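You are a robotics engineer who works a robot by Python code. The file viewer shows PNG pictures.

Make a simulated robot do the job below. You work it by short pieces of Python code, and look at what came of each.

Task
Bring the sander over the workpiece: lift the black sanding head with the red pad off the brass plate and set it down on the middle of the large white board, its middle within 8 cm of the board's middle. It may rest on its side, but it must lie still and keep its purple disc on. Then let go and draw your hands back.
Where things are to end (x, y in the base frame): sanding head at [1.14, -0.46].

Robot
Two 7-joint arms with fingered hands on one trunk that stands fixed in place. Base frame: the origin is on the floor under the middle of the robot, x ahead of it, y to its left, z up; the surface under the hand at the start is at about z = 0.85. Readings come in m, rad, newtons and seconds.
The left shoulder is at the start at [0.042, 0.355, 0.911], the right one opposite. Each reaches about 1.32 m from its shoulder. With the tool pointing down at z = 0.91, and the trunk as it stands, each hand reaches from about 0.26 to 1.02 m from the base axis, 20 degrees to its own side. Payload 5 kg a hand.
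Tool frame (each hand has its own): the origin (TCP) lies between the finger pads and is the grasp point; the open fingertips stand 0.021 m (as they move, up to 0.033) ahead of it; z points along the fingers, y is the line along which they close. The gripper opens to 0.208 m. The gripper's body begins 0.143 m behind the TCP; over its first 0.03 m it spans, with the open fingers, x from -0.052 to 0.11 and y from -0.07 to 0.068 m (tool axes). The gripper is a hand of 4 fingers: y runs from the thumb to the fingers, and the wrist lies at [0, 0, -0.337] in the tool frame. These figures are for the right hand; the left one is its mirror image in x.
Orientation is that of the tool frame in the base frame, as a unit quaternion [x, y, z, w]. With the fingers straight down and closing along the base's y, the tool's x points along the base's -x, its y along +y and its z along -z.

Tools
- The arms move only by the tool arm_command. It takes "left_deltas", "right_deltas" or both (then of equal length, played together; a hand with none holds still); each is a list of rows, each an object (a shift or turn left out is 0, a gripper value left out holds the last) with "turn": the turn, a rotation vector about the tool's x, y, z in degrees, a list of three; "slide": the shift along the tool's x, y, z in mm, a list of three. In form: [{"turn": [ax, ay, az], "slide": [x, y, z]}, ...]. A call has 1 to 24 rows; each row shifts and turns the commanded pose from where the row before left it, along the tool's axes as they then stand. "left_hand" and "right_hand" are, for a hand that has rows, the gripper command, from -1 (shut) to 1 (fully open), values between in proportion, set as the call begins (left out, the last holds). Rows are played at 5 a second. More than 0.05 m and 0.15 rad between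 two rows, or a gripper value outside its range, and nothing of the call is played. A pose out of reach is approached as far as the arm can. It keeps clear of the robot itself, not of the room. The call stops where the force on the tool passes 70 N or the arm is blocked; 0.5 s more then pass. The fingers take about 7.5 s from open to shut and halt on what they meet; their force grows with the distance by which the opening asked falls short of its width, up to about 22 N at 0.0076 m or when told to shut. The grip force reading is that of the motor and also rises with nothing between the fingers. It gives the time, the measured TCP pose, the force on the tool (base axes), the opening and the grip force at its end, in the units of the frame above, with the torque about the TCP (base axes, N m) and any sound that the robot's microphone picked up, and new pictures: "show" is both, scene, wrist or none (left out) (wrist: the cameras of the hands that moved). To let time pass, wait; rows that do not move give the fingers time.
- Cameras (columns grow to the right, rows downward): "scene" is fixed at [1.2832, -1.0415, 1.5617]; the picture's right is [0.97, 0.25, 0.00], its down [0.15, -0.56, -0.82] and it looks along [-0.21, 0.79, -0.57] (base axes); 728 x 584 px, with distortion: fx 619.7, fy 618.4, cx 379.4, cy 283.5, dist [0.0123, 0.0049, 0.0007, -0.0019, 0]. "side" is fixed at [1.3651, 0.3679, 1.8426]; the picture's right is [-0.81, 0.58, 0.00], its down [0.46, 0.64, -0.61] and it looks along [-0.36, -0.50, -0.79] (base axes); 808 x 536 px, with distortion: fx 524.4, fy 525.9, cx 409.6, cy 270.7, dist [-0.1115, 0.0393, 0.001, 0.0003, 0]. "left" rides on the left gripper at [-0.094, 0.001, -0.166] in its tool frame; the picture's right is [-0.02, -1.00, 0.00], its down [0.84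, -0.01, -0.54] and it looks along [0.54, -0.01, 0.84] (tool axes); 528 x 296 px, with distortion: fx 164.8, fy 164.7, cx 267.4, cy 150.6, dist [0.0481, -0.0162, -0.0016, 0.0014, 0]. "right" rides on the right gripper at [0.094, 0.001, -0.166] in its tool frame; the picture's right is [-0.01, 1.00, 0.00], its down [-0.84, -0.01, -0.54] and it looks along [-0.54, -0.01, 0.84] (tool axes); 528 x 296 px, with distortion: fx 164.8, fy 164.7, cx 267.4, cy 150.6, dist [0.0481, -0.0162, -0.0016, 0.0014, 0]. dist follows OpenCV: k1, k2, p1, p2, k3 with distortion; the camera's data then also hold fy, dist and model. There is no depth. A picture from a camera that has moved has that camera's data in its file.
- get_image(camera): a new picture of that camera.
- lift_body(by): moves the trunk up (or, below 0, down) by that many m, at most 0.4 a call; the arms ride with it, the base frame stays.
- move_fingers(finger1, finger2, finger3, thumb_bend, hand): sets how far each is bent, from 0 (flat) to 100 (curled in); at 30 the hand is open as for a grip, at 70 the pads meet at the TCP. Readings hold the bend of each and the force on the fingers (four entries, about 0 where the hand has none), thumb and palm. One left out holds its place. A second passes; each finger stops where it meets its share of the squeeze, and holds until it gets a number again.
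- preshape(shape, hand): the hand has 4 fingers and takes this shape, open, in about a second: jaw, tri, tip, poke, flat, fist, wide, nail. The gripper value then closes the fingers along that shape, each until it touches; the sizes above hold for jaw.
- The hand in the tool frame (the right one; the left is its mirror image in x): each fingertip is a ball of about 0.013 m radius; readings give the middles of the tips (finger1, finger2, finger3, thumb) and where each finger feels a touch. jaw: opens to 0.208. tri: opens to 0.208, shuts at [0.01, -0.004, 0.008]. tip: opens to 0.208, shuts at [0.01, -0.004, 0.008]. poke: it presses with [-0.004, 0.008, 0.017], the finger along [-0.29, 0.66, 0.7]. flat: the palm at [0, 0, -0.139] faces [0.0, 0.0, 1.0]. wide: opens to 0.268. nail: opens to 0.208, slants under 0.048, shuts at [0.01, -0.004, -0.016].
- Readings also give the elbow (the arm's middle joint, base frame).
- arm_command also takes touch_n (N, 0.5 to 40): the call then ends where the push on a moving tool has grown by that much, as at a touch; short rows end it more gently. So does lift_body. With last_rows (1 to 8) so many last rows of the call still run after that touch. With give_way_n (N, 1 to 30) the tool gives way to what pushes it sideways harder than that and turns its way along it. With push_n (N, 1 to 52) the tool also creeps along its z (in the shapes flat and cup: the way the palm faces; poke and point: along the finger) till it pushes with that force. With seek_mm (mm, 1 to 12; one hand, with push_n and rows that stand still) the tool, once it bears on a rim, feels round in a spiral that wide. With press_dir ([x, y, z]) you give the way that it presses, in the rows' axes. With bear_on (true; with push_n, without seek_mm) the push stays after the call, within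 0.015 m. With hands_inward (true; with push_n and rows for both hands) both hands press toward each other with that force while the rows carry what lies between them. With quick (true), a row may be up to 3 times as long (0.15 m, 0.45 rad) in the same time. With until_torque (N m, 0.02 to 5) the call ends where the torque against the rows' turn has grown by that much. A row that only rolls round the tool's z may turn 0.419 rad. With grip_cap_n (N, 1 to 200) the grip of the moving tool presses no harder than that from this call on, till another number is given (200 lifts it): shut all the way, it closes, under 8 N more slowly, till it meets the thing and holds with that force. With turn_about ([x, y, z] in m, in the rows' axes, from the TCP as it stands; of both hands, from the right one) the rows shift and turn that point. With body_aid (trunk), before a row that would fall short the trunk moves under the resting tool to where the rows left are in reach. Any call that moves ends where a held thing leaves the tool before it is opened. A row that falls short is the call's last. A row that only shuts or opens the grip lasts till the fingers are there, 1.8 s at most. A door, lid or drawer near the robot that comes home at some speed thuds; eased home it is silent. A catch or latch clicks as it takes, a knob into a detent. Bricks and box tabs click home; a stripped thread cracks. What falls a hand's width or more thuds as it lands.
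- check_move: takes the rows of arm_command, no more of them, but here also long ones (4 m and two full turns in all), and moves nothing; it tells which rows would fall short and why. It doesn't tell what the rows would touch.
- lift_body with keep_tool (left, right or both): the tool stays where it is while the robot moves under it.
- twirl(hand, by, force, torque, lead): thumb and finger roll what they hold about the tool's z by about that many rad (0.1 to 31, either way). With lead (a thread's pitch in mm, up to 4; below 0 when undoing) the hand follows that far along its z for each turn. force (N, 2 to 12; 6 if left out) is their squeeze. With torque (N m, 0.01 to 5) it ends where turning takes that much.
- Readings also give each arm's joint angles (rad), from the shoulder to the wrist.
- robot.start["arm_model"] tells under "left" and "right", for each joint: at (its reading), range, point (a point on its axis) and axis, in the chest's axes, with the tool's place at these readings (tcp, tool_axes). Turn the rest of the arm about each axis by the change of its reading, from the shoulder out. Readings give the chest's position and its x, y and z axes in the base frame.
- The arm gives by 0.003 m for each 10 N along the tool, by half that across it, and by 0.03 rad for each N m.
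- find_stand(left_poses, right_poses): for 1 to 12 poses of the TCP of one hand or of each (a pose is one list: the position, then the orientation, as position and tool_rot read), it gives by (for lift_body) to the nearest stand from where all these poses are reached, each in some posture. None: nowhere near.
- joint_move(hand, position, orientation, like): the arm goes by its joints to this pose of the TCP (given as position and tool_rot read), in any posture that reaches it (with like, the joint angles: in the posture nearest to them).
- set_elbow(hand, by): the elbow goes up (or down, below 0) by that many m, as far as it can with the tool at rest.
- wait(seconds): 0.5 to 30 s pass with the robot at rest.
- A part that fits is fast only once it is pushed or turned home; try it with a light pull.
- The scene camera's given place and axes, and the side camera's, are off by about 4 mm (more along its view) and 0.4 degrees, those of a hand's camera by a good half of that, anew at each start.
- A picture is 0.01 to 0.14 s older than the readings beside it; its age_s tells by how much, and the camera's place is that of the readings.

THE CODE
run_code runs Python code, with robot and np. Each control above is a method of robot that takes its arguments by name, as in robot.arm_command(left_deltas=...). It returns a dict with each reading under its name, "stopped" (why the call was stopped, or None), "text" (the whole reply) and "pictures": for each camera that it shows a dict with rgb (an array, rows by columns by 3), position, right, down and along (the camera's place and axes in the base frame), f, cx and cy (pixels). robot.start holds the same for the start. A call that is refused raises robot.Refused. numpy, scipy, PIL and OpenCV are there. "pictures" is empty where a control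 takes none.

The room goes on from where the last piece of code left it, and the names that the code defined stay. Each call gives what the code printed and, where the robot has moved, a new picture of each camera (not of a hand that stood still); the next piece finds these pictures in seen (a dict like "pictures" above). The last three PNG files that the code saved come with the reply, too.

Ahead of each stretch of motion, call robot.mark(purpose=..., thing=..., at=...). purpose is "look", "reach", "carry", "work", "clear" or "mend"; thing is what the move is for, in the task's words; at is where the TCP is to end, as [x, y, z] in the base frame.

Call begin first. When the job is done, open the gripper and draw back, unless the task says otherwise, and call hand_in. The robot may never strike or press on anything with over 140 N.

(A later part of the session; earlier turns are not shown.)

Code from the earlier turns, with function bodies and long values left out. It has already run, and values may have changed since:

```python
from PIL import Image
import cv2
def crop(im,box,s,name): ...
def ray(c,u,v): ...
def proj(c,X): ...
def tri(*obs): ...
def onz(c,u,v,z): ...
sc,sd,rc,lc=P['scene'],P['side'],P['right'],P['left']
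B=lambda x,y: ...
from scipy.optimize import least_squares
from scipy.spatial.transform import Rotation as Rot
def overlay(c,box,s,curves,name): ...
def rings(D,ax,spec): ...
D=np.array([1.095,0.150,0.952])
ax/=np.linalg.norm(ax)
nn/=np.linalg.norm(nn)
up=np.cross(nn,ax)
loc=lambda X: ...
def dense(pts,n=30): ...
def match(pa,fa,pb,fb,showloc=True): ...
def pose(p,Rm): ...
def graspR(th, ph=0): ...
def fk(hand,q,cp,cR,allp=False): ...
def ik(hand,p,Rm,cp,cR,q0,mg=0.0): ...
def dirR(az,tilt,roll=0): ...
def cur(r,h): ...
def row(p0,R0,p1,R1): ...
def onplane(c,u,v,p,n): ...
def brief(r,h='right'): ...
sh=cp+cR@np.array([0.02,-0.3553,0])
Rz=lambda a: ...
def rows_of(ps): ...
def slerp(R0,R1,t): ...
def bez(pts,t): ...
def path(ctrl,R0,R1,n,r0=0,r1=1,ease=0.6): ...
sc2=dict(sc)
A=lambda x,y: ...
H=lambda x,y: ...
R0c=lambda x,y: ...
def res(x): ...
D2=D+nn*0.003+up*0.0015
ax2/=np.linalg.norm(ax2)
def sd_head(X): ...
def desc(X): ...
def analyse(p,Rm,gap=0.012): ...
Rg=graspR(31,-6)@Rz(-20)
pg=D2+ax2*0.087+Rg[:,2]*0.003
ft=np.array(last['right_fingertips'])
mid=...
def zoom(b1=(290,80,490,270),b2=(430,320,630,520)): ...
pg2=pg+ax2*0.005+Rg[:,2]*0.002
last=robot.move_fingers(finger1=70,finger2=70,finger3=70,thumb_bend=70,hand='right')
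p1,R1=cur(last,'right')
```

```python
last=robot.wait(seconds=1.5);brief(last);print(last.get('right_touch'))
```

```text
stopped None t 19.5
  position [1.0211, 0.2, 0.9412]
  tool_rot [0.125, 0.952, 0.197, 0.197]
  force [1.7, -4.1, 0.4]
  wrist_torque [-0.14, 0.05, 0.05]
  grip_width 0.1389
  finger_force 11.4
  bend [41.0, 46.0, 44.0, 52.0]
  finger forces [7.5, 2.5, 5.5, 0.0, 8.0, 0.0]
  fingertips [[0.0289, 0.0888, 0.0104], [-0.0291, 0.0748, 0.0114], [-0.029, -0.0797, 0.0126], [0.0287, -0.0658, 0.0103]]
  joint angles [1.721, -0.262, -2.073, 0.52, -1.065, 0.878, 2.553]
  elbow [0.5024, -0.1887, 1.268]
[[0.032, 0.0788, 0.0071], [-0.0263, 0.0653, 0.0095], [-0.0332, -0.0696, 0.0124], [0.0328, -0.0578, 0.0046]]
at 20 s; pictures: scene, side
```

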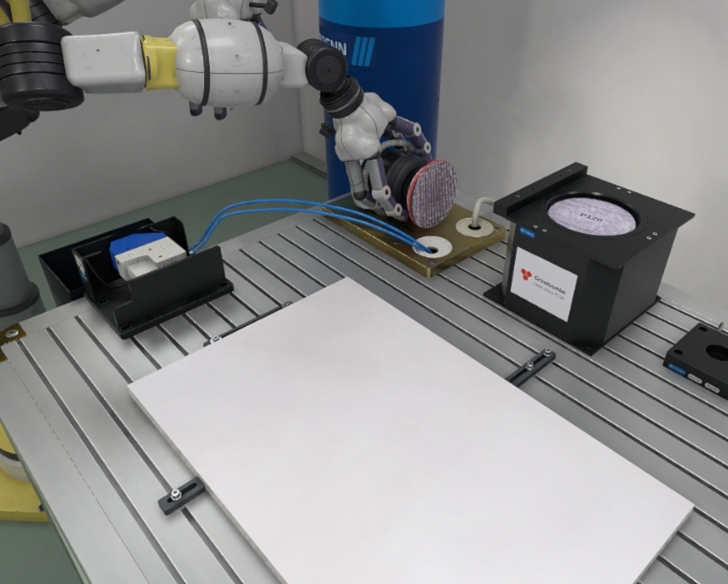

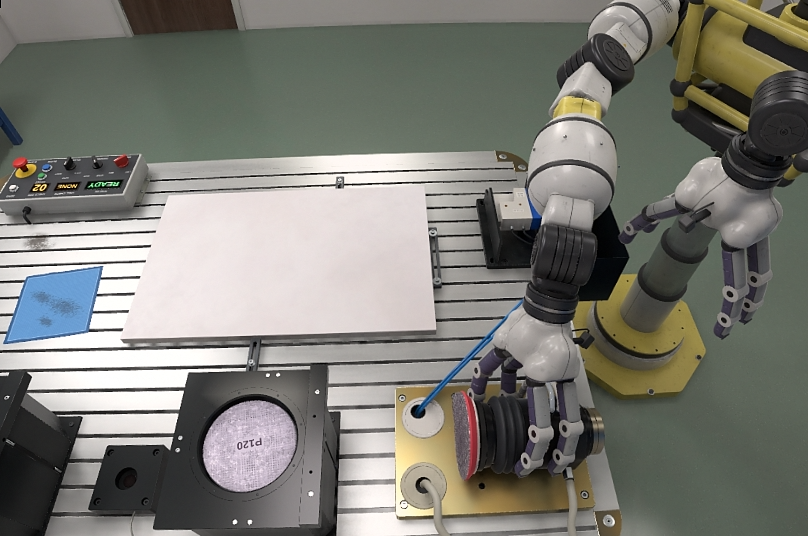

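View /workdir/runs/start0/lab.png

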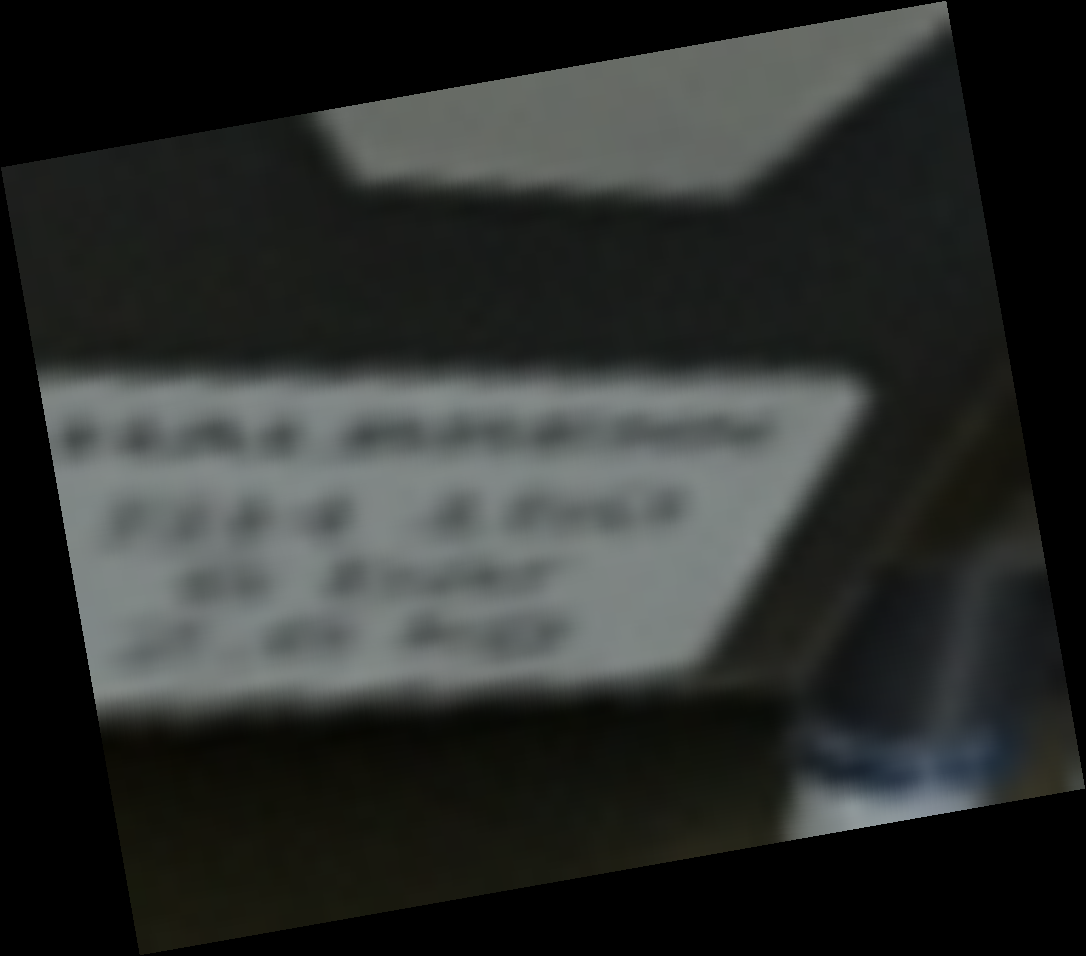

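```python
last=robot.move_fingers(finger1=100,finger2=100,finger3=100,thumb_bend=100,hand='right');brief(last);print(last.get('right_touch'));print(last['text'][:200])
```

```text
stopped None t 20.4
  position [1.0204, 0.1989, 0.9407]
  tool_rot [0.123, 0.953, 0.198, 0.196]
  force [1.2, -4.2, 0.5]
  wrist_torque [-0.18, 0.05, 0.11]
  grip_width 0.1379
  finger_force 19.8
  bend [41.0, 46.0, 44.0, 53.0]
  finger forces [9.1, 8.4, 6.2, 0.1, 15.8, 0.1]
  fingertips [[0.0299, 0.0886, 0.0099], [-0.0291, 0.0748, 0.0114], [-0.0293, -0.0796, 0.0122], [0.0286, -0.064, 0.0112]]
  joint angles [1.721, -0.262, -2.072, 0.52, -1.063, 0.88, 2.55]
  elbow [0.5024, -0.1887, 1.268]
[[0.0326, 0.0804, 0.0059], [-0.0263, 0.0662, 0.0108], [-0.0328, -0.0695, 0.0117], [0.0321, -0.057, 0.0062]]
clock: 20.4
left_position: [0.6438, 0.1998, 1.1243]
left_tool_rot: [0.058, 0.998, 0.0, 0.0]
left_force: [-1.0, 0.3, 0.1]
left_mean force: [0.03, -0.11, -0.22]
left_wrist_torque: [0.02, 0.0, -0.01]
lef
at 20 s; pictures: scene, side
```

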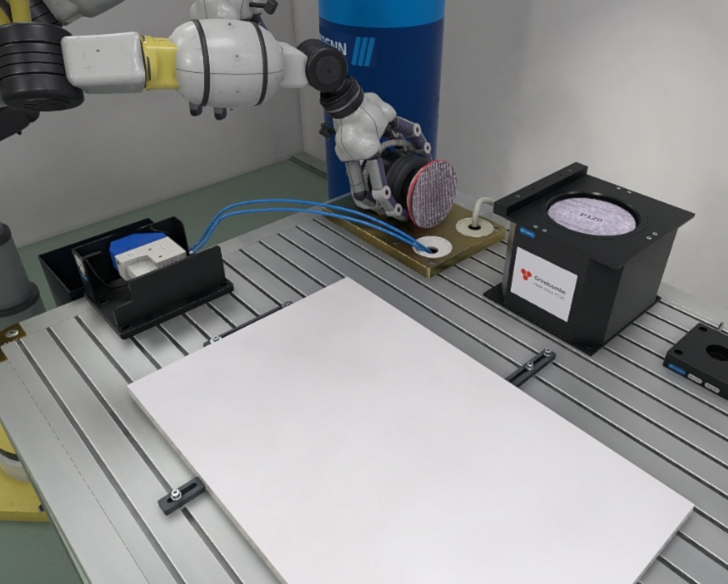

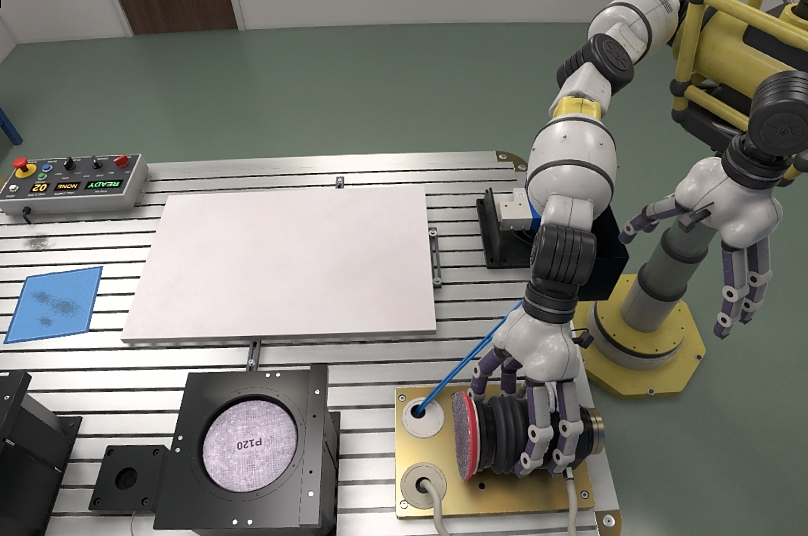

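```python
G0=robot.get_image(camera='right')['pictures']['right'];pG,RG=cur(last,'right');rG=last
robot.mark(purpose='carry',thing='sanding head',at=[1.135,-0.485,0.933])
pc=pg2+np.array([-0.002,-0.002,0.021])
last=robot.arm_command(right_deltas=rows_of(path([pg2,pc],Rg,Rg,7,ease=0)));brief(last);print(last.get('right_touch'))
zoom()
```

```text
stopped None t 22.3
  position [1.0204, 0.1999, 0.9635]
  tool_rot [0.125, 0.951, 0.199, 0.203]
  force [0.9, 0.9, -21.3]
  wrist_torque [-0.08, -0.35, -0.17]
  grip_width 0.1367
  finger_force 21.7
  bend [42.0, 46.0, 45.0, 53.0]
  finger forces [7.2, 8.5, 6.1, 0.1, 22.6, 0.0]
  fingertips [[0.0295, 0.0849, 0.0111], [-0.0294, 0.0763, 0.0108], [-0.0287, -0.0764, 0.0106], [0.0308, -0.0658, 0.0123]]
  joint angles [1.756, -0.246, -2.072, 0.562, -1.068, 0.876, 2.583]
  elbow [0.499, -0.1976, 1.2855]
[[0.0318, 0.0755, 0.0091], [-0.0269, 0.066, 0.0103], [-0.0313, -0.0656, 0.0122], [0.0301, -0.058, 0.0086]]
at 22 s; pictures: scene, right, side, a.png, b.png, c.png
```

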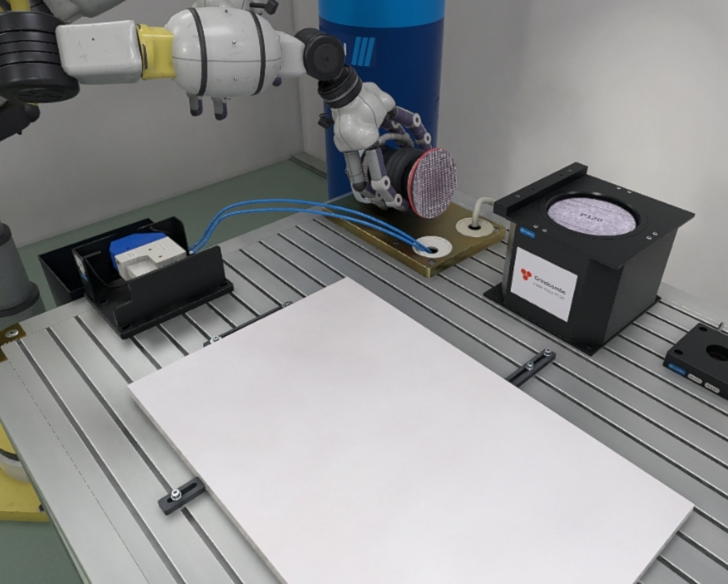

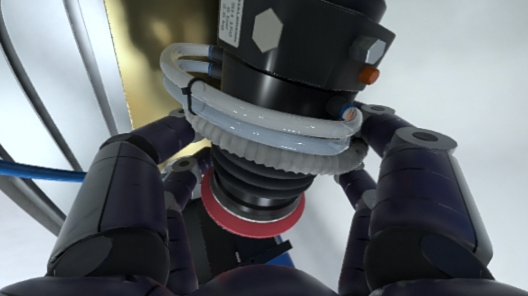

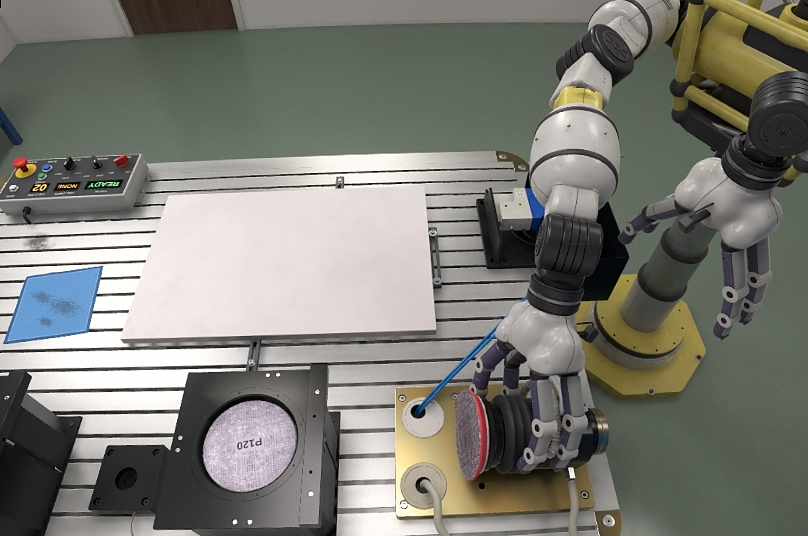

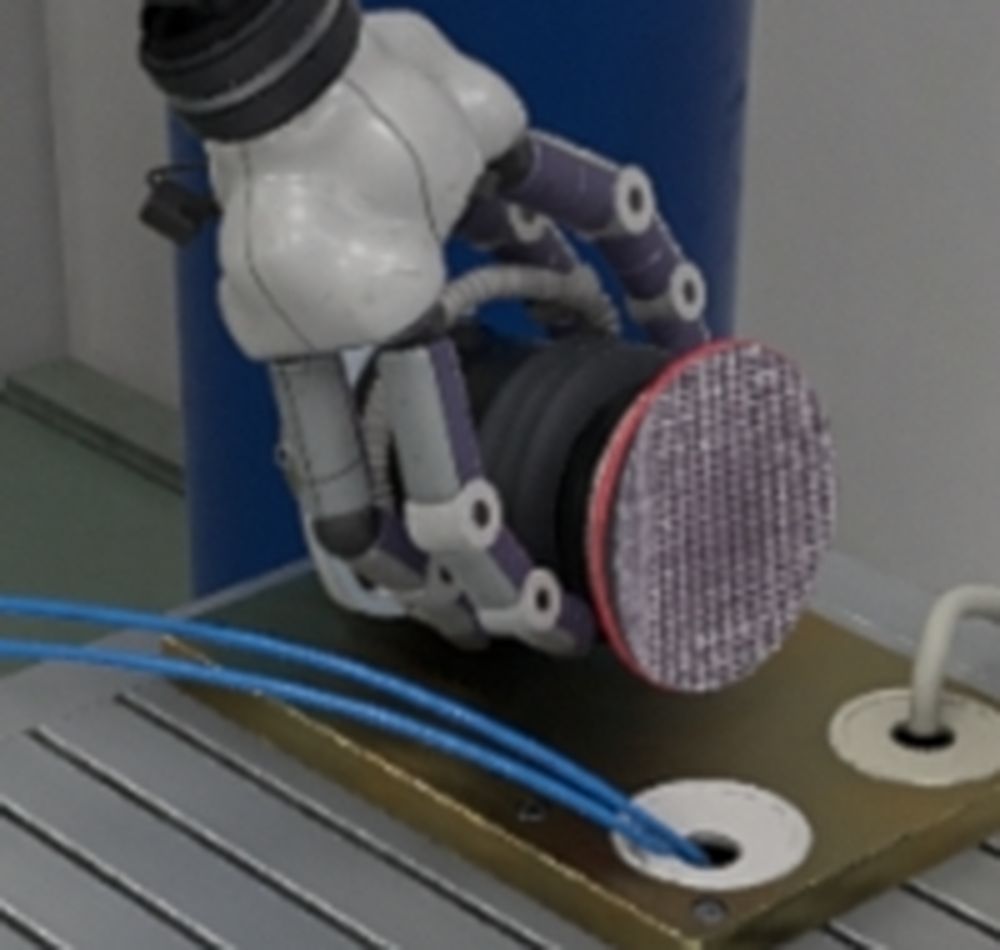

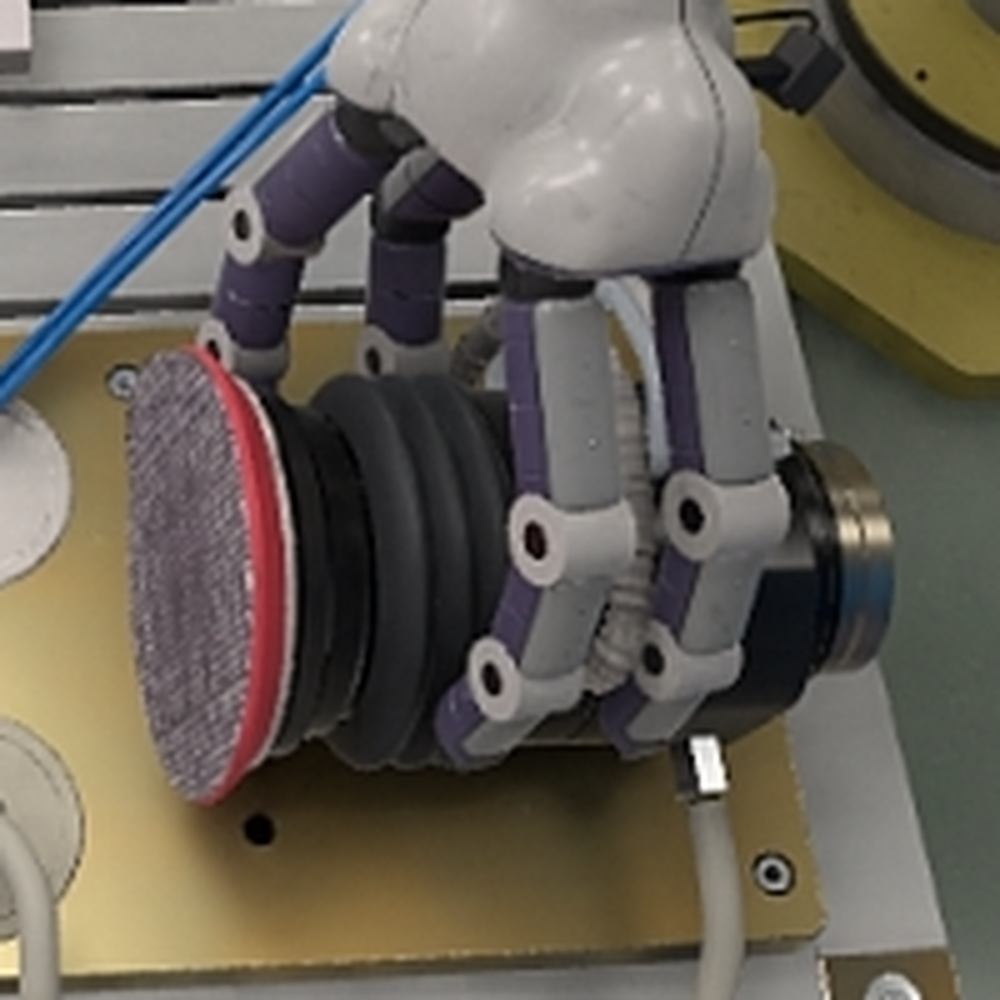

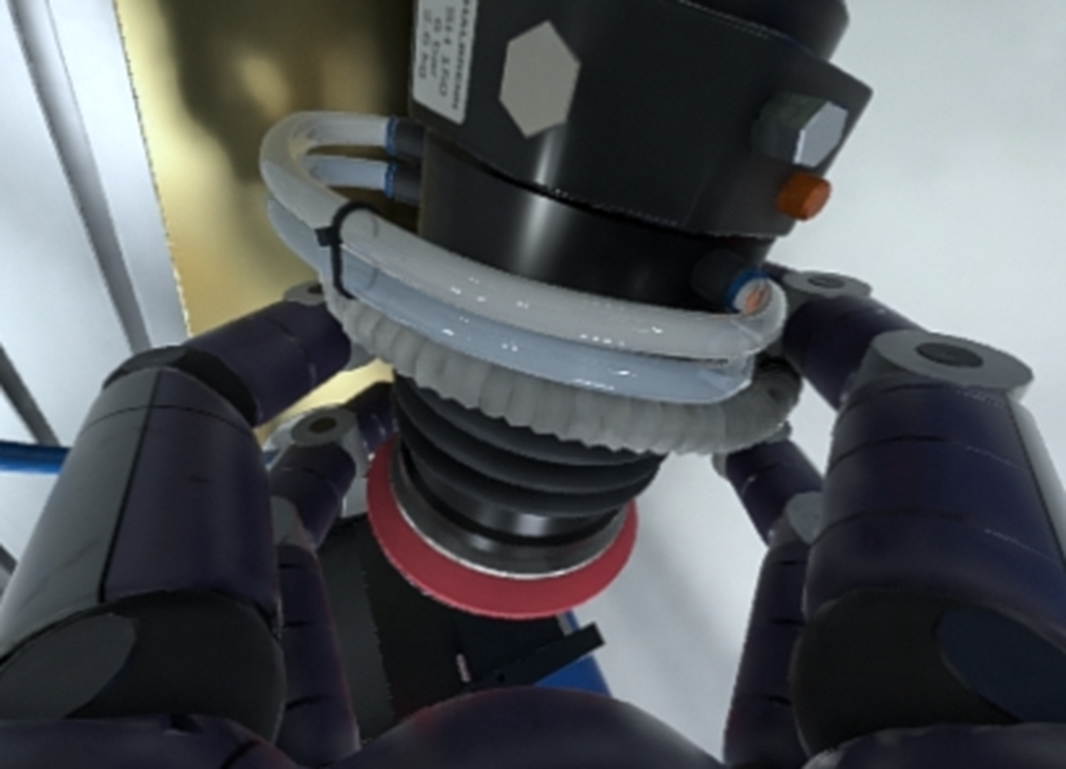

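```python
from scipy.optimize import linprog
P2=dict(seen);p2,R2=cur(last,'right');r2=last
A2=lambda x,y:(sc2,290+x/5-.4,80+y/5-.4);B2=lambda x,y:(sd,430+x/5-.4,320+y/5-.4)
Dn,e=tri(A2(722,517),B2(193,574));print(Dn,e,Dn-tri(A(622,420),B(366,430))[0])
Fl=onz(*B2(850,555),0.925);print(Fl,onz(*B2(838,556),0.933))
Dc=D2+(Dn-tri(A(622,420),B(366,430))[0]);Fc=D2+ax2*.24+(Fl-onz(*B2(838,556),0.933));axc=(Fc-Dc)/np.linalg.norm(Fc-Dc);print(axc,np.linalg.norm(Fc-Dc))
def contacts(tips,Dd,a):
    out=[]
    for X in tips:
        v=X-Dd;n=-(v-a*(v@a));n/=np.linalg.norm(n);out.append((X+n*.012,n))
    return out
def feas(cs,Nb,F,Tq,O,mu,tol=0.0):
    cols=[];own=[]
    for i,(c,n) in enumerate(cs):
        t1=np.cross(n,[.3,.5,.8]);t1/=np.linalg.norm(t1);t2=np.cross(n,t1)
        for a in np.linspace(0,2*np.pi,16,endpoint=False):
            f=n+mu*(np.cos(a)*t1+np.sin(a)*t2);cols.append(np.r_[f,np.cross(c-O,f)*20]);own.append(i)
    M=np.array(cols).T;own=np.array(own);E=np.array([own==i for i in range(len(cs))],float);w=-np.r_[F,np.array(Tq)*20]
    return linprog(np.zeros(M.shape[1]),A_ub=np.vstack([E,-E,M,-M]),b_ub=np.r_[[b[1] for b in Nb],[-b[0] for b in Nb],w+tol,-w+tol]).status==0
def minmu(*a,**k):
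    lo,hi=0,2
    for _ in range(9):
        m=(lo+hi)/2
        if feas(*a,m,**k):hi=m
        else:lo=m
    return round(hi,2)
cs=contacts([p2+R2@np.array(t) for t in r2['right_fingertips']],Dc,axc)
for c,n in cs: print(((c-Dc)@axc).round(3),(R2.T@n).round(2))
Nb=[(7,7.4),(8.3,8.7),(5.9,6.3),(21.5,23.5)]
print('mu now',minmu(cs,Nb,r2['right_force'],r2['right_wrist_torque'],p2,tol=0.7))
def tipsfor(p,Rm):
    out=[]
    for x,sg in ((.029,1),(-.029,1),(-.029,-1),(.029,-1)):
        y=.117
        while sd_head(p+Rm@[x,sg*y,.011])>.012:y-=.001
        out.append(p+Rm@[x,sg*y,.011])
    return out
def place(th,ph,psi,sth,clr=.005):
    Rm=graspR(th,ph)@Rz(-psi);p=D2+ax2*sth
    for _ in range(4):
        t=tipsfor(p,Rm)[3];p=p+ax2*(sth-(t-D2)@ax2)+graspR(th,0)[:,2]*(t[2]-.013-.877-clr)/.8
    return p,Rm
COM=D2+ax2*.123
for cfg in ((31,-6,20,.095),(31,-6,10,.095),(31,-6,28,.095),(29,-12,20,.093),(28,-20,20,.09),(28,-20,10,.088),(28,-20,28,.09),(27,-30,20,.08),(31,-6,0,.152),(31,-6,10,.14),(20,-6,20,.095),(10,-6,20,.095)):
    p,Rm=place(*cfg);tp=tipsfor(p,Rm);cs=contacts(tp,D2,ax2)
    print(cfg,np.linalg.norm(p-Rm[:,2]*.337-sh).round(3),[minmu(cs,Nb_,[0,0,-25.5],[0,0,0],COM) for Nb_ in ([(0,8),(0,8.5),(5,30),(0,30)],[(0,11),(0,11),(8,30),(0,30)],[(0,16),(0,10),(0,30),(0,35)])],[desc(t)[:24] for t in tp])
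```

```text
[1.0956 0.1638 0.9755] [0.0, 0.0] [-0.004   0.0111  0.0197]
[0.8816 0.29   0.925 ] [0.8896 0.2882 0.933 ]
[-0.84220936  0.50214463 -0.19630118] 0.24235341622419881
0.129 [ 0.23 -0.97 -0.06]
0.07 [ 0.23 -0.97 -0.03]
0.035 [-0.23  0.97 -0.01]
0.095 [-0.23  0.97 -0.06]
mu now 0.64
(31, -6, 20, 0.095) 0.968 [0.8, 0.64, 0.56] ['s=0.145 r=0.072 ang=16 c', 's=0.086 r=0.078 ang=21 c', 's=0.036 r=0.071 ang=-37 ', 's=0.095 r=0.078 ang=-41 ']
(31, -6, 10, 0.095) 0.973 [0.91, 0.71, 0.59] ['s=0.118 r=0.071 ang=18 c', 's=0.060 r=0.077 ang=23 c', 's=0.038 r=0.071 ang=-37 ', 's=0.095 r=0.078 ang=-41 ']
(31, -6, 28, 0.095) 0.963 [0.8, 0.72, 0.59] ['s=0.172 r=0.080 ang=15 c', 's=0.107 r=0.078 ang=20 c', 's=0.033 r=0.072 ang=-37 ', 's=0.095 r=0.078 ang=-41 ']
(29, -12, 20, 0.093) 0.965 [0.79, 0.63, 0.55] ['s=0.140 r=0.071 ang=7 cl', 's=0.084 r=0.077 ang=18 c', 's=0.035 r=0.071 ang=-32 ', 's=0.093 r=0.077 ang=-41 ']
(28, -20, 20, 0.09) 0.957 [0.81, 0.62, 0.54] ['s=0.134 r=0.071 ang=-1 c', 's=0.081 r=0.077 ang=16 c', 's=0.034 r=0.071 ang=-26 ', 's=0.090 r=0.078 ang=-41 ']
(28, -20, 10, 0.088) 0.961 [0.96, 0.73, 0.6] ['s=0.110 r=0.077 ang=8 cl', 's=0.055 r=0.078 ang=23 c', 's=0.033 r=0.072 ang=-27 ', 's=0.088 r=0.078 ang=-41 ']
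(28, -20, 28, 0.09) 0.955 [0.75, 0.63, 0.55] ['s=0.154 r=0.071 ang=-8 c', 's=0.100 r=0.078 ang=11 c', 's=0.031 r=0.072 ang=-25 ', 's=0.090 r=0.078 ang=-41 ']
(27, -30, 20, 0.08) 0.957 [0.98, 0.75, 0.65] ['s=0.119 r=0.072 ang=-11 ', 's=0.071 r=0.077 ang=14 c', 's=0.027 r=0.074 ang=-19 ', 's=0.080 r=0.078 ang=-42 ']
(31, -6, 0, 0.152) 0.951 [0.51, 0.35, 0.29] ['s=0.149 r=0.071 ang=22 c', 's=0.091 r=0.078 ang=27 c', 's=0.094 r=0.078 ang=-35 ', 's=0.152 r=0.071 ang=-40 ']
(31, -6, 10, 0.14) 0.952 [0.48, 0.35, 0.33] ['s=0.162 r=0.075 ang=19 c', 's=0.104 r=0.077 ang=24 c', 's=0.081 r=0.078 ang=-36 ', 's=0.140 r=0.072 ang=-41 ']
(20, -6, 20, 0.095) 1.023 [0.91, 0.7, 0.61] ['s=0.141 r=0.071 ang=-7 c', 's=0.084 r=0.078 ang=-0 c', 's=0.036 r=0.072 ang=-38 ', 's=0.095 r=0.078 ang=-41 ']
(10, -6, 20, 0.095) 1.075 [1.18, 0.87, 0.79] ['s=0.137 r=0.072 ang=-28 ', 's=0.080 r=0.077 ang=-20 ', 's=0.035 r=0.072 ang=-38 ', 's=0.095 r=0.077 ang=-41 ']
at 22 s; pictures: none, as the robot has not moved
```

```python
robot.mark(purpose='mend',thing='sanding head',at=p2.round(3).tolist())
last=robot.move_fingers(finger1=100,finger2=100,finger3=100,thumb_bend=100,hand='right');brief(last);print(last.get('right_touch'),last.get('right_mean force'))
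zoom()
```

```text
stopped None t 23.2
  position [1.0208, 0.1994, 0.9631]
  tool_rot [0.124, 0.951, 0.197, 0.202]
  force [1.5, 0.0, -20.0]
  wrist_torque [-0.09, -0.27, -0.1]
  grip_width 0.1362
  finger_force 23.5
  bend [42.0, 45.0, 46.0, 54.0]
  finger forces [8.7, 7.6, 7.1, 0.0, 23.0, 0.0]
  fingertips [[0.0291, 0.0861, 0.0112], [-0.0288, 0.0773, 0.0103], [-0.0287, -0.0764, 0.0106], [0.0302, -0.0644, 0.0127]]
  joint angles [1.754, -0.248, -2.072, 0.559, -1.068, 0.878, 2.58]
  elbow [0.5007, -0.2013, 1.2806]
[[0.0317, 0.0761, 0.0089], [-0.0267, 0.0666, 0.0104], [-0.0323, -0.0665, 0.0121], [0.0305, -0.0577, 0.0081]] [1.63, 0.04, -20.05]
at 23 s; pictures: scene, side, a.png, b.png, c.png
```

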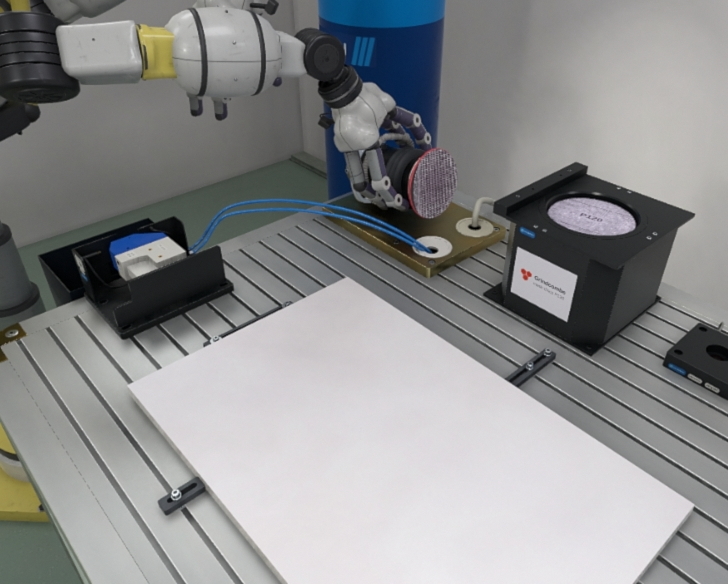

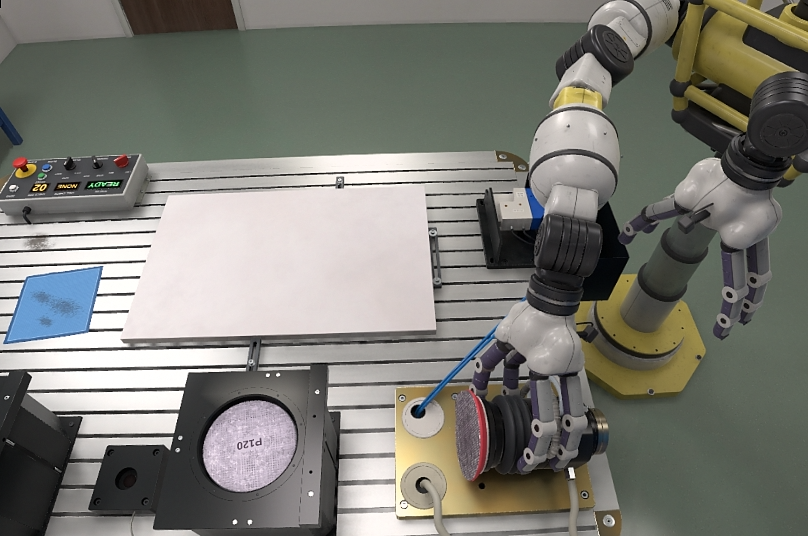

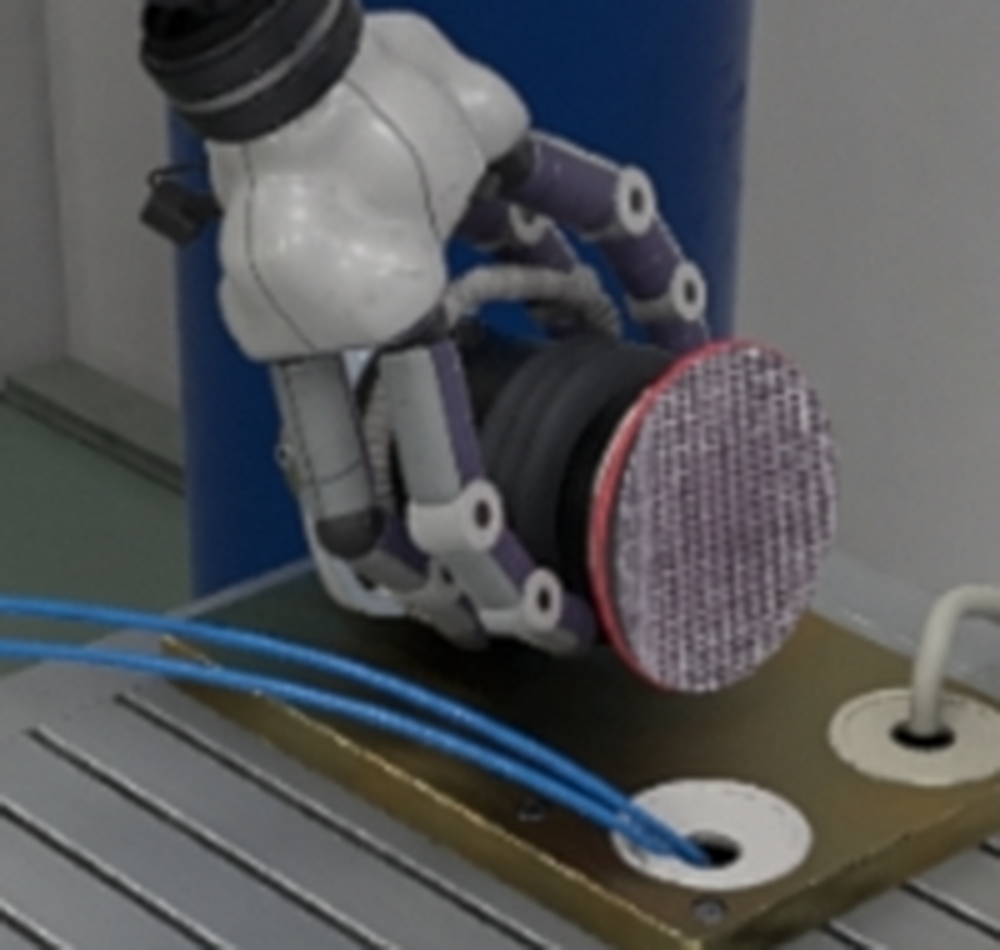

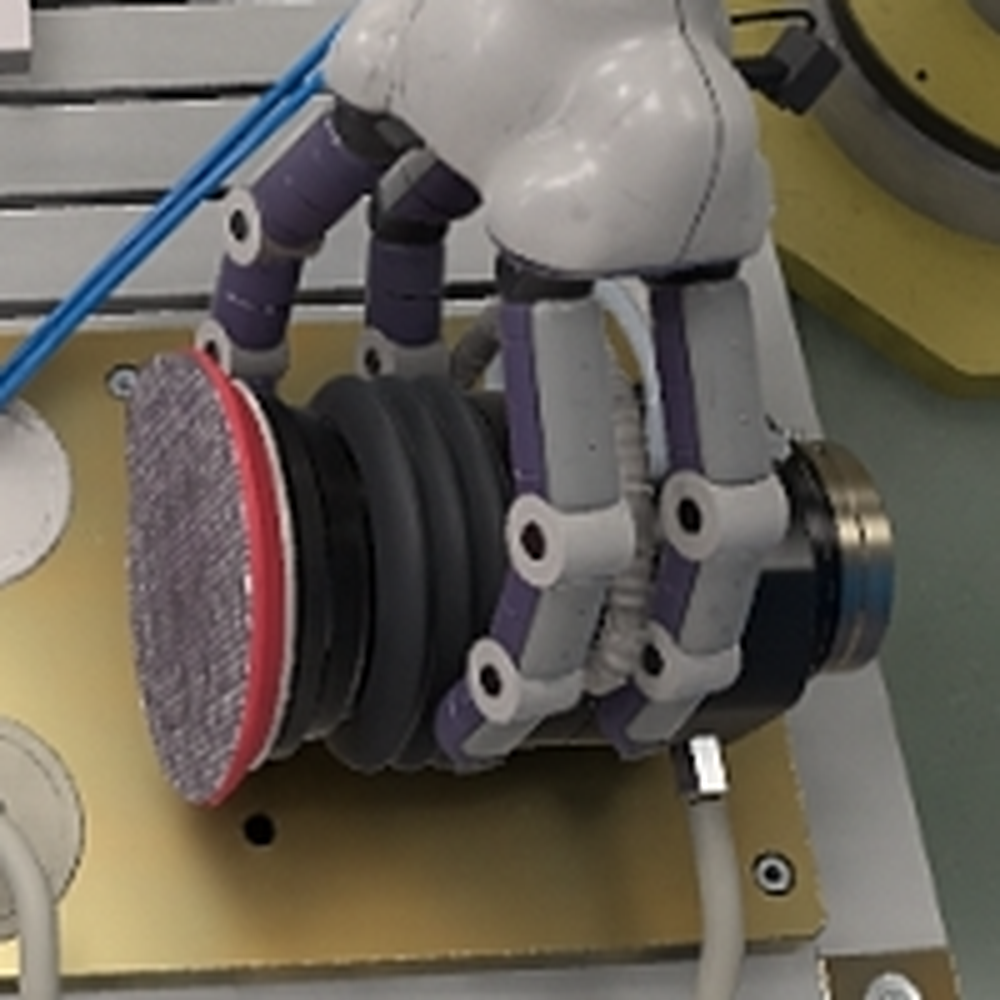

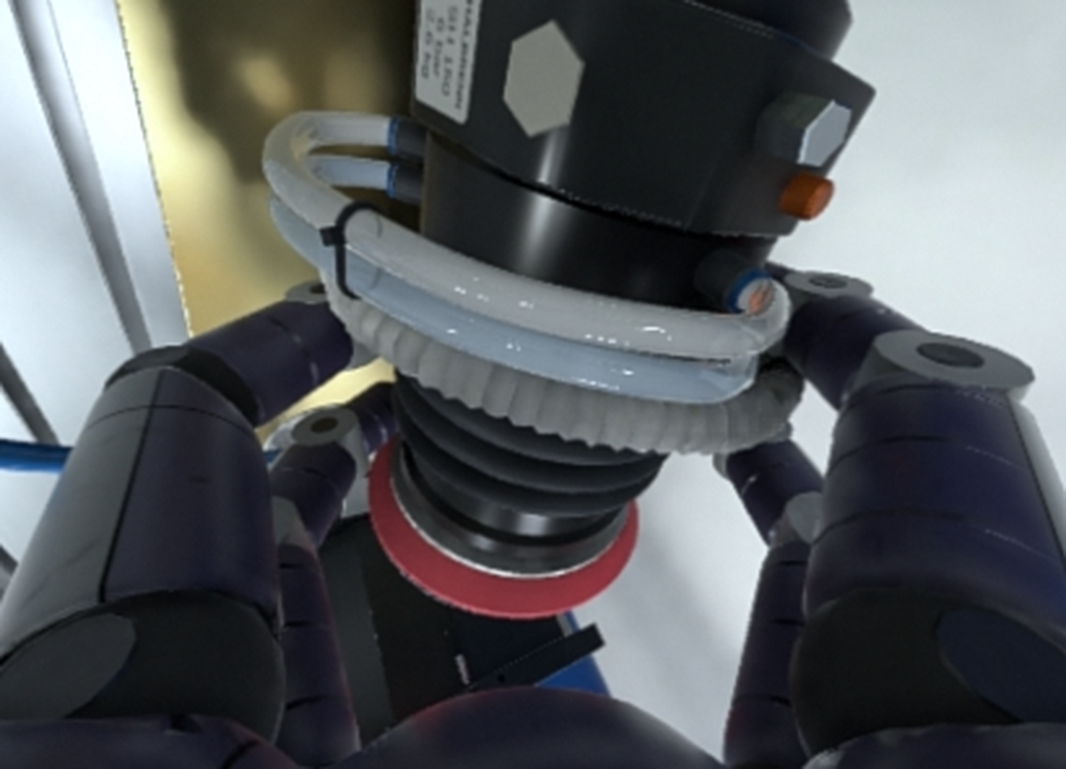

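```python
p2,R2=cur(last,'right');r2=last
h2=robot.get_image(camera='right')['pictures']['right']
C2=lambda x,y:(h2,60+x/2.6-.31,y/2.6-.31)
feat0=dict(orange=tri(B(864,370),H(785,375))[0],hexplug=tri(B(886,296),H(757,308))[0])
C0=lambda x,y:(G0,60+x/2.6-.31,y/2.6-.31)
for n,o in dict(orange=(B(864,370),H(785,375),C0(818,272)),hexplug=(B(886,296),H(757,308),C0(828,226)),hexside=(H(521,231),C0(536,128)),tie=(B(730,148),H(328,350),C0(300,272)),
    fit1=(H(372,250),C0(405,142)),fit2=(H(362,300),C0(398,187)),fit3=(B(795,325),H(710,450),C0(735,362)),lab=(H(447,250),C0(463,152)),bend=(B(722,503),H(790,578),C0(770,440))).items():
    X,e=tri(*o);feat0[n]=X;print(n,desc(X),e)
obs=dict(orange=C2(810,196),hexplug=C2(825,131),hexside=C2(543,80),tie=C2(335,236),fit1=C2(393,134),fit2=C2(390,179),fit3=C2(750,290),lab=C2(465,122),bend=C2(780,385))
feat0['disc']=tri(A(622,420),B(366,430))[0];feat0['disc2']=feat0['disc'];obs['disc']=A2(723,518);obs['disc2']=B2(190,576)
def rs(x): return np.concatenate([proj(o[0],COM+x[:3]+Rot.from_rotvec(x[3:]).apply(feat0[k]-COM))[0]-o[1:] for k,o in obs.items()])
f=least_squares(rs,np.zeros(6),loss='soft_l1');print(f.x.round(4),f.fun.round(1))
mv=lambda X:COM+f.x[:3]+Rot.from_rotvec(f.x[3:]).apply(X-COM)
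Dc=mv(D2);axc=Rot.from_rotvec(f.x[3:]).apply(ax2)
print('bend in tool',R2.T@(mv(feat0['bend'])-p2),'COM',R2.T@(mv(COM)-p2),'axis',R2.T@axc)
cs=contacts([p2+R2@np.array(t) for t in r2['right_fingertips']],Dc,axc)
for c,n in cs: print(((c-Dc)@axc).round(3),(R2.T@n).round(2))
crop(robot.get_image(camera='side')['pictures']['side']['rgb'],(520,420,590,480),14,'a.png');crop(h2['rgb'],(320,80,420,190),9,'b.png')
```

```text
orange s=0.175 r=0.064 ang=84 clr_plate=0.1128 [0.0004, 0.0006, 0.001]
hexplug s=0.187 r=0.074 ang=75 clr_plate=0.1191 [0.0002, 0.0013, 0.0015]
hexside s=0.195 r=0.156 ang=47 clr_plate=0.1605 [0.0003, 0.0003]
tie s=0.153 r=0.106 ang=20 clr_plate=0.0865 [0.0003, 0.0009, 0.0008]
fit1 s=0.160 r=0.073 ang=-30 clr_plate=0.0144 [0.0011, 0.0011]
fit2 s=0.148 r=0.073 ang=-26 clr_plate=0.0200 [0.0011, 0.0011]
fit3 s=0.153 r=0.068 ang=82 clr_plate=0.1181 [0.0019, 0.0026, 0.0012]
lab s=0.174 r=0.072 ang=17 clr_plate=0.0698 [0.0014, 0.0014]
bend s=0.112 r=0.086 ang=50 clr_plate=0.1193 [0.0016, 0.0048, 0.0041]
[-0.0041  0.012   0.0085 -0.0705  0.006   0.1122] [ 2.  -0.  -3.4  4.   0.1 -0.1 -3.5  9.3  1.3 -2.5  1.9 -2.3 -5.1  1.2
 -4.7  1.1  1.6 -8.   3.8  0.6  2.4 10. ]
bend in tool [ 0.01027664  0.09622342 -0.01628721] COM [0.04136675 0.01914131 0.00661641] axis [ 0.96713139  0.20717747 -0.14742579]
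0.124 [ 0.2  -0.98 -0.07]
0.067 [ 0.22 -0.97  0.06]
0.035 [-0.19  0.97  0.11]
0.094 [-0.21  0.98 -0.02]
at 23 s; pictures: a.png, b.png
```

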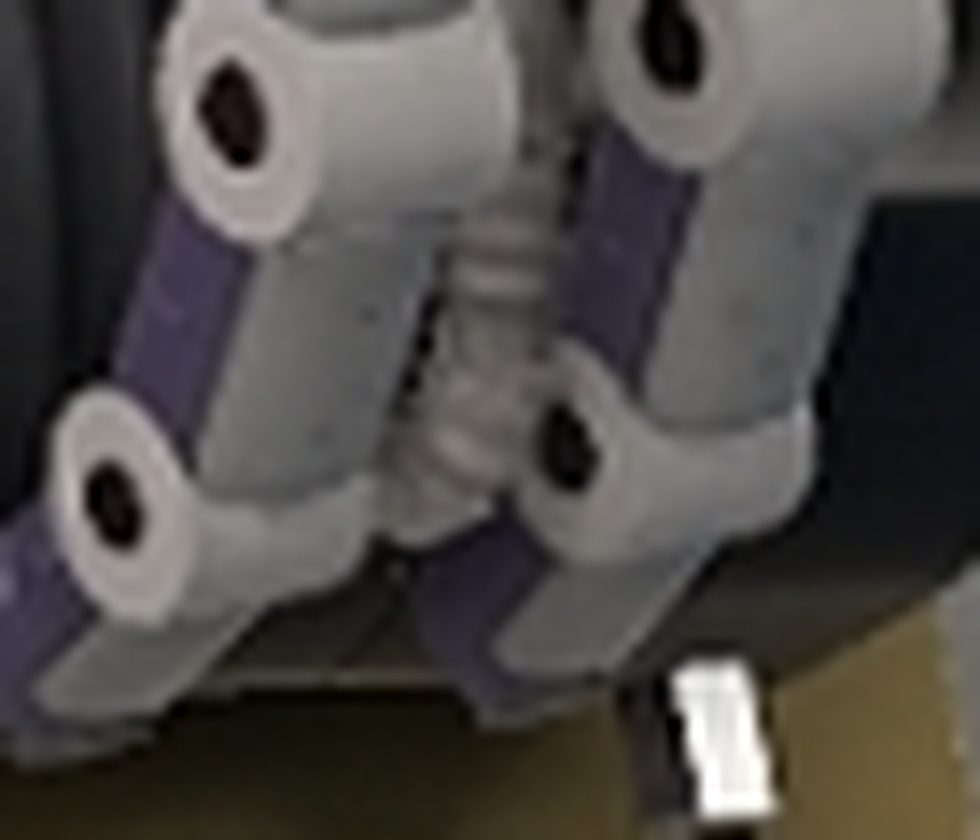

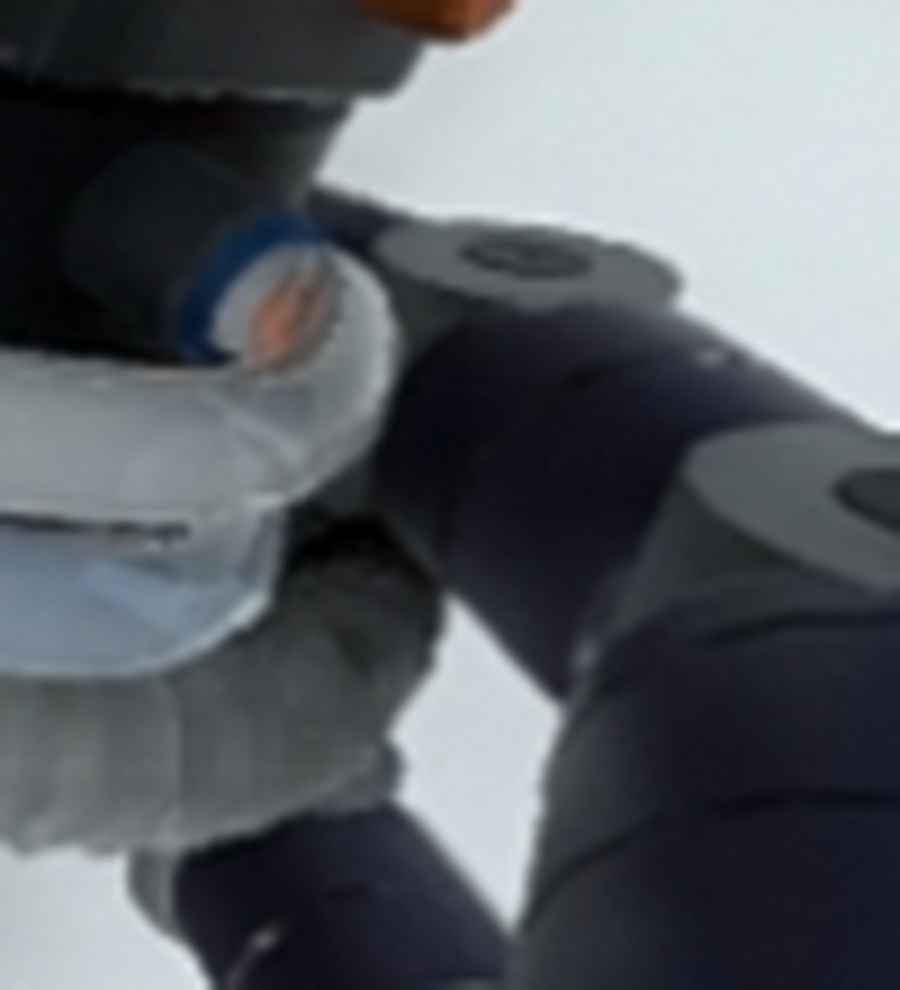

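```python
def avg(cam,n=6): return np.mean([robot.get_image(camera=cam)['pictures'][cam]['rgb'].astype(float) for _ in range(n)],0)
def enh(im,box,s,name,g=0.6):
    a=im[box[1]:box[3],box[0]:box[2]];a=cv2.resize(a,None,fx=s,fy=s,interpolation=cv2.INTER_CUBIC).clip(0,255)
    Image.fromarray((255*(a/255)**g).astype(np.uint8)).save(name)
aS,aH,aC=avg('side'),avg('right'),avg('scene')
enh(aS,(530,425,580,475),20,'a.png');enh(aH,(320,80,420,190),9,'b.png',.45);enh(aC,(335,115,435,215),10,'c.png')
obs.pop('hexside');obs.pop('bend')
f=least_squares(rs,np.zeros(6),loss='soft_l1');print(f.x.round(4),f.fun.round(1))
Dc=mv(D2);axc=Rot.from_rotvec(f.x[3:]).apply(ax2)
W=[D+ax*a+nn*b+up*c for a,b,c in ([.116,.041,.051],[.116,.056,.062],[.122,.043,.07],[.125,.024,.079],[.127,-.012,.085],[.127,-.048,.076],[.126,-.07,.054],[.125,-.083,.03],[.122,-.087,0],[.118,-.08,-.025],[.11,-.06,-.029])]
for w in W: print((R2.T@(mv(w)-p2)).round(3))
print('COM',R2.T@(mv(COM)-p2),'axis',R2.T@axc,axc,Dc)
cs=contacts([p2+R2@np.array(t) for t in r2['right_fingertips']],Dc,axc)
for c,n in cs: print(((c-Dc)@axc).round(3),np.linalg.norm(np.cross(c-Dc,axc)).round(3),(R2.T@n).round(2))
```

```text
[-0.0016  0.0071  0.0105 -0.1416 -0.034   0.0228] [ 0.4  0.5  0.2  0.2  0.1  0.2 -0.3  0.2 -0.2  0.1 -2.8 -0.3  0.2 -3.3
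  1.4 -1.8 -0.3  0.4]
[ 0.013  0.074 -0.013]
[ 0.008  0.092 -0.013]
[ 0.015  0.088 -0.027]
[ 0.02   0.079 -0.046]
[ 0.027  0.054 -0.072]
[ 0.036  0.021 -0.086]
[ 0.043 -0.009 -0.081]
[ 0.049 -0.033 -0.07 ]
[ 0.052 -0.054 -0.048]
[ 0.052 -0.063 -0.023]
[ 0.041 -0.052 -0.008]
COM [0.03693831 0.01598178 0.00438064] axis [ 0.9693255   0.24193974 -0.04328085] [-0.84127168  0.50759406 -0.18603826] [1.09588811 0.1642963  0.97669829]
0.132 0.058 [ 0.24 -0.97 -0.1 ]
0.074 0.064 [ 0.24 -0.97 -0.05]
0.037 0.062 [-0.24  0.97 -0.03]
0.097 0.065 [-0.25  0.96 -0.09]
at 23 s; pictures: a.png, b.png, c.png
```

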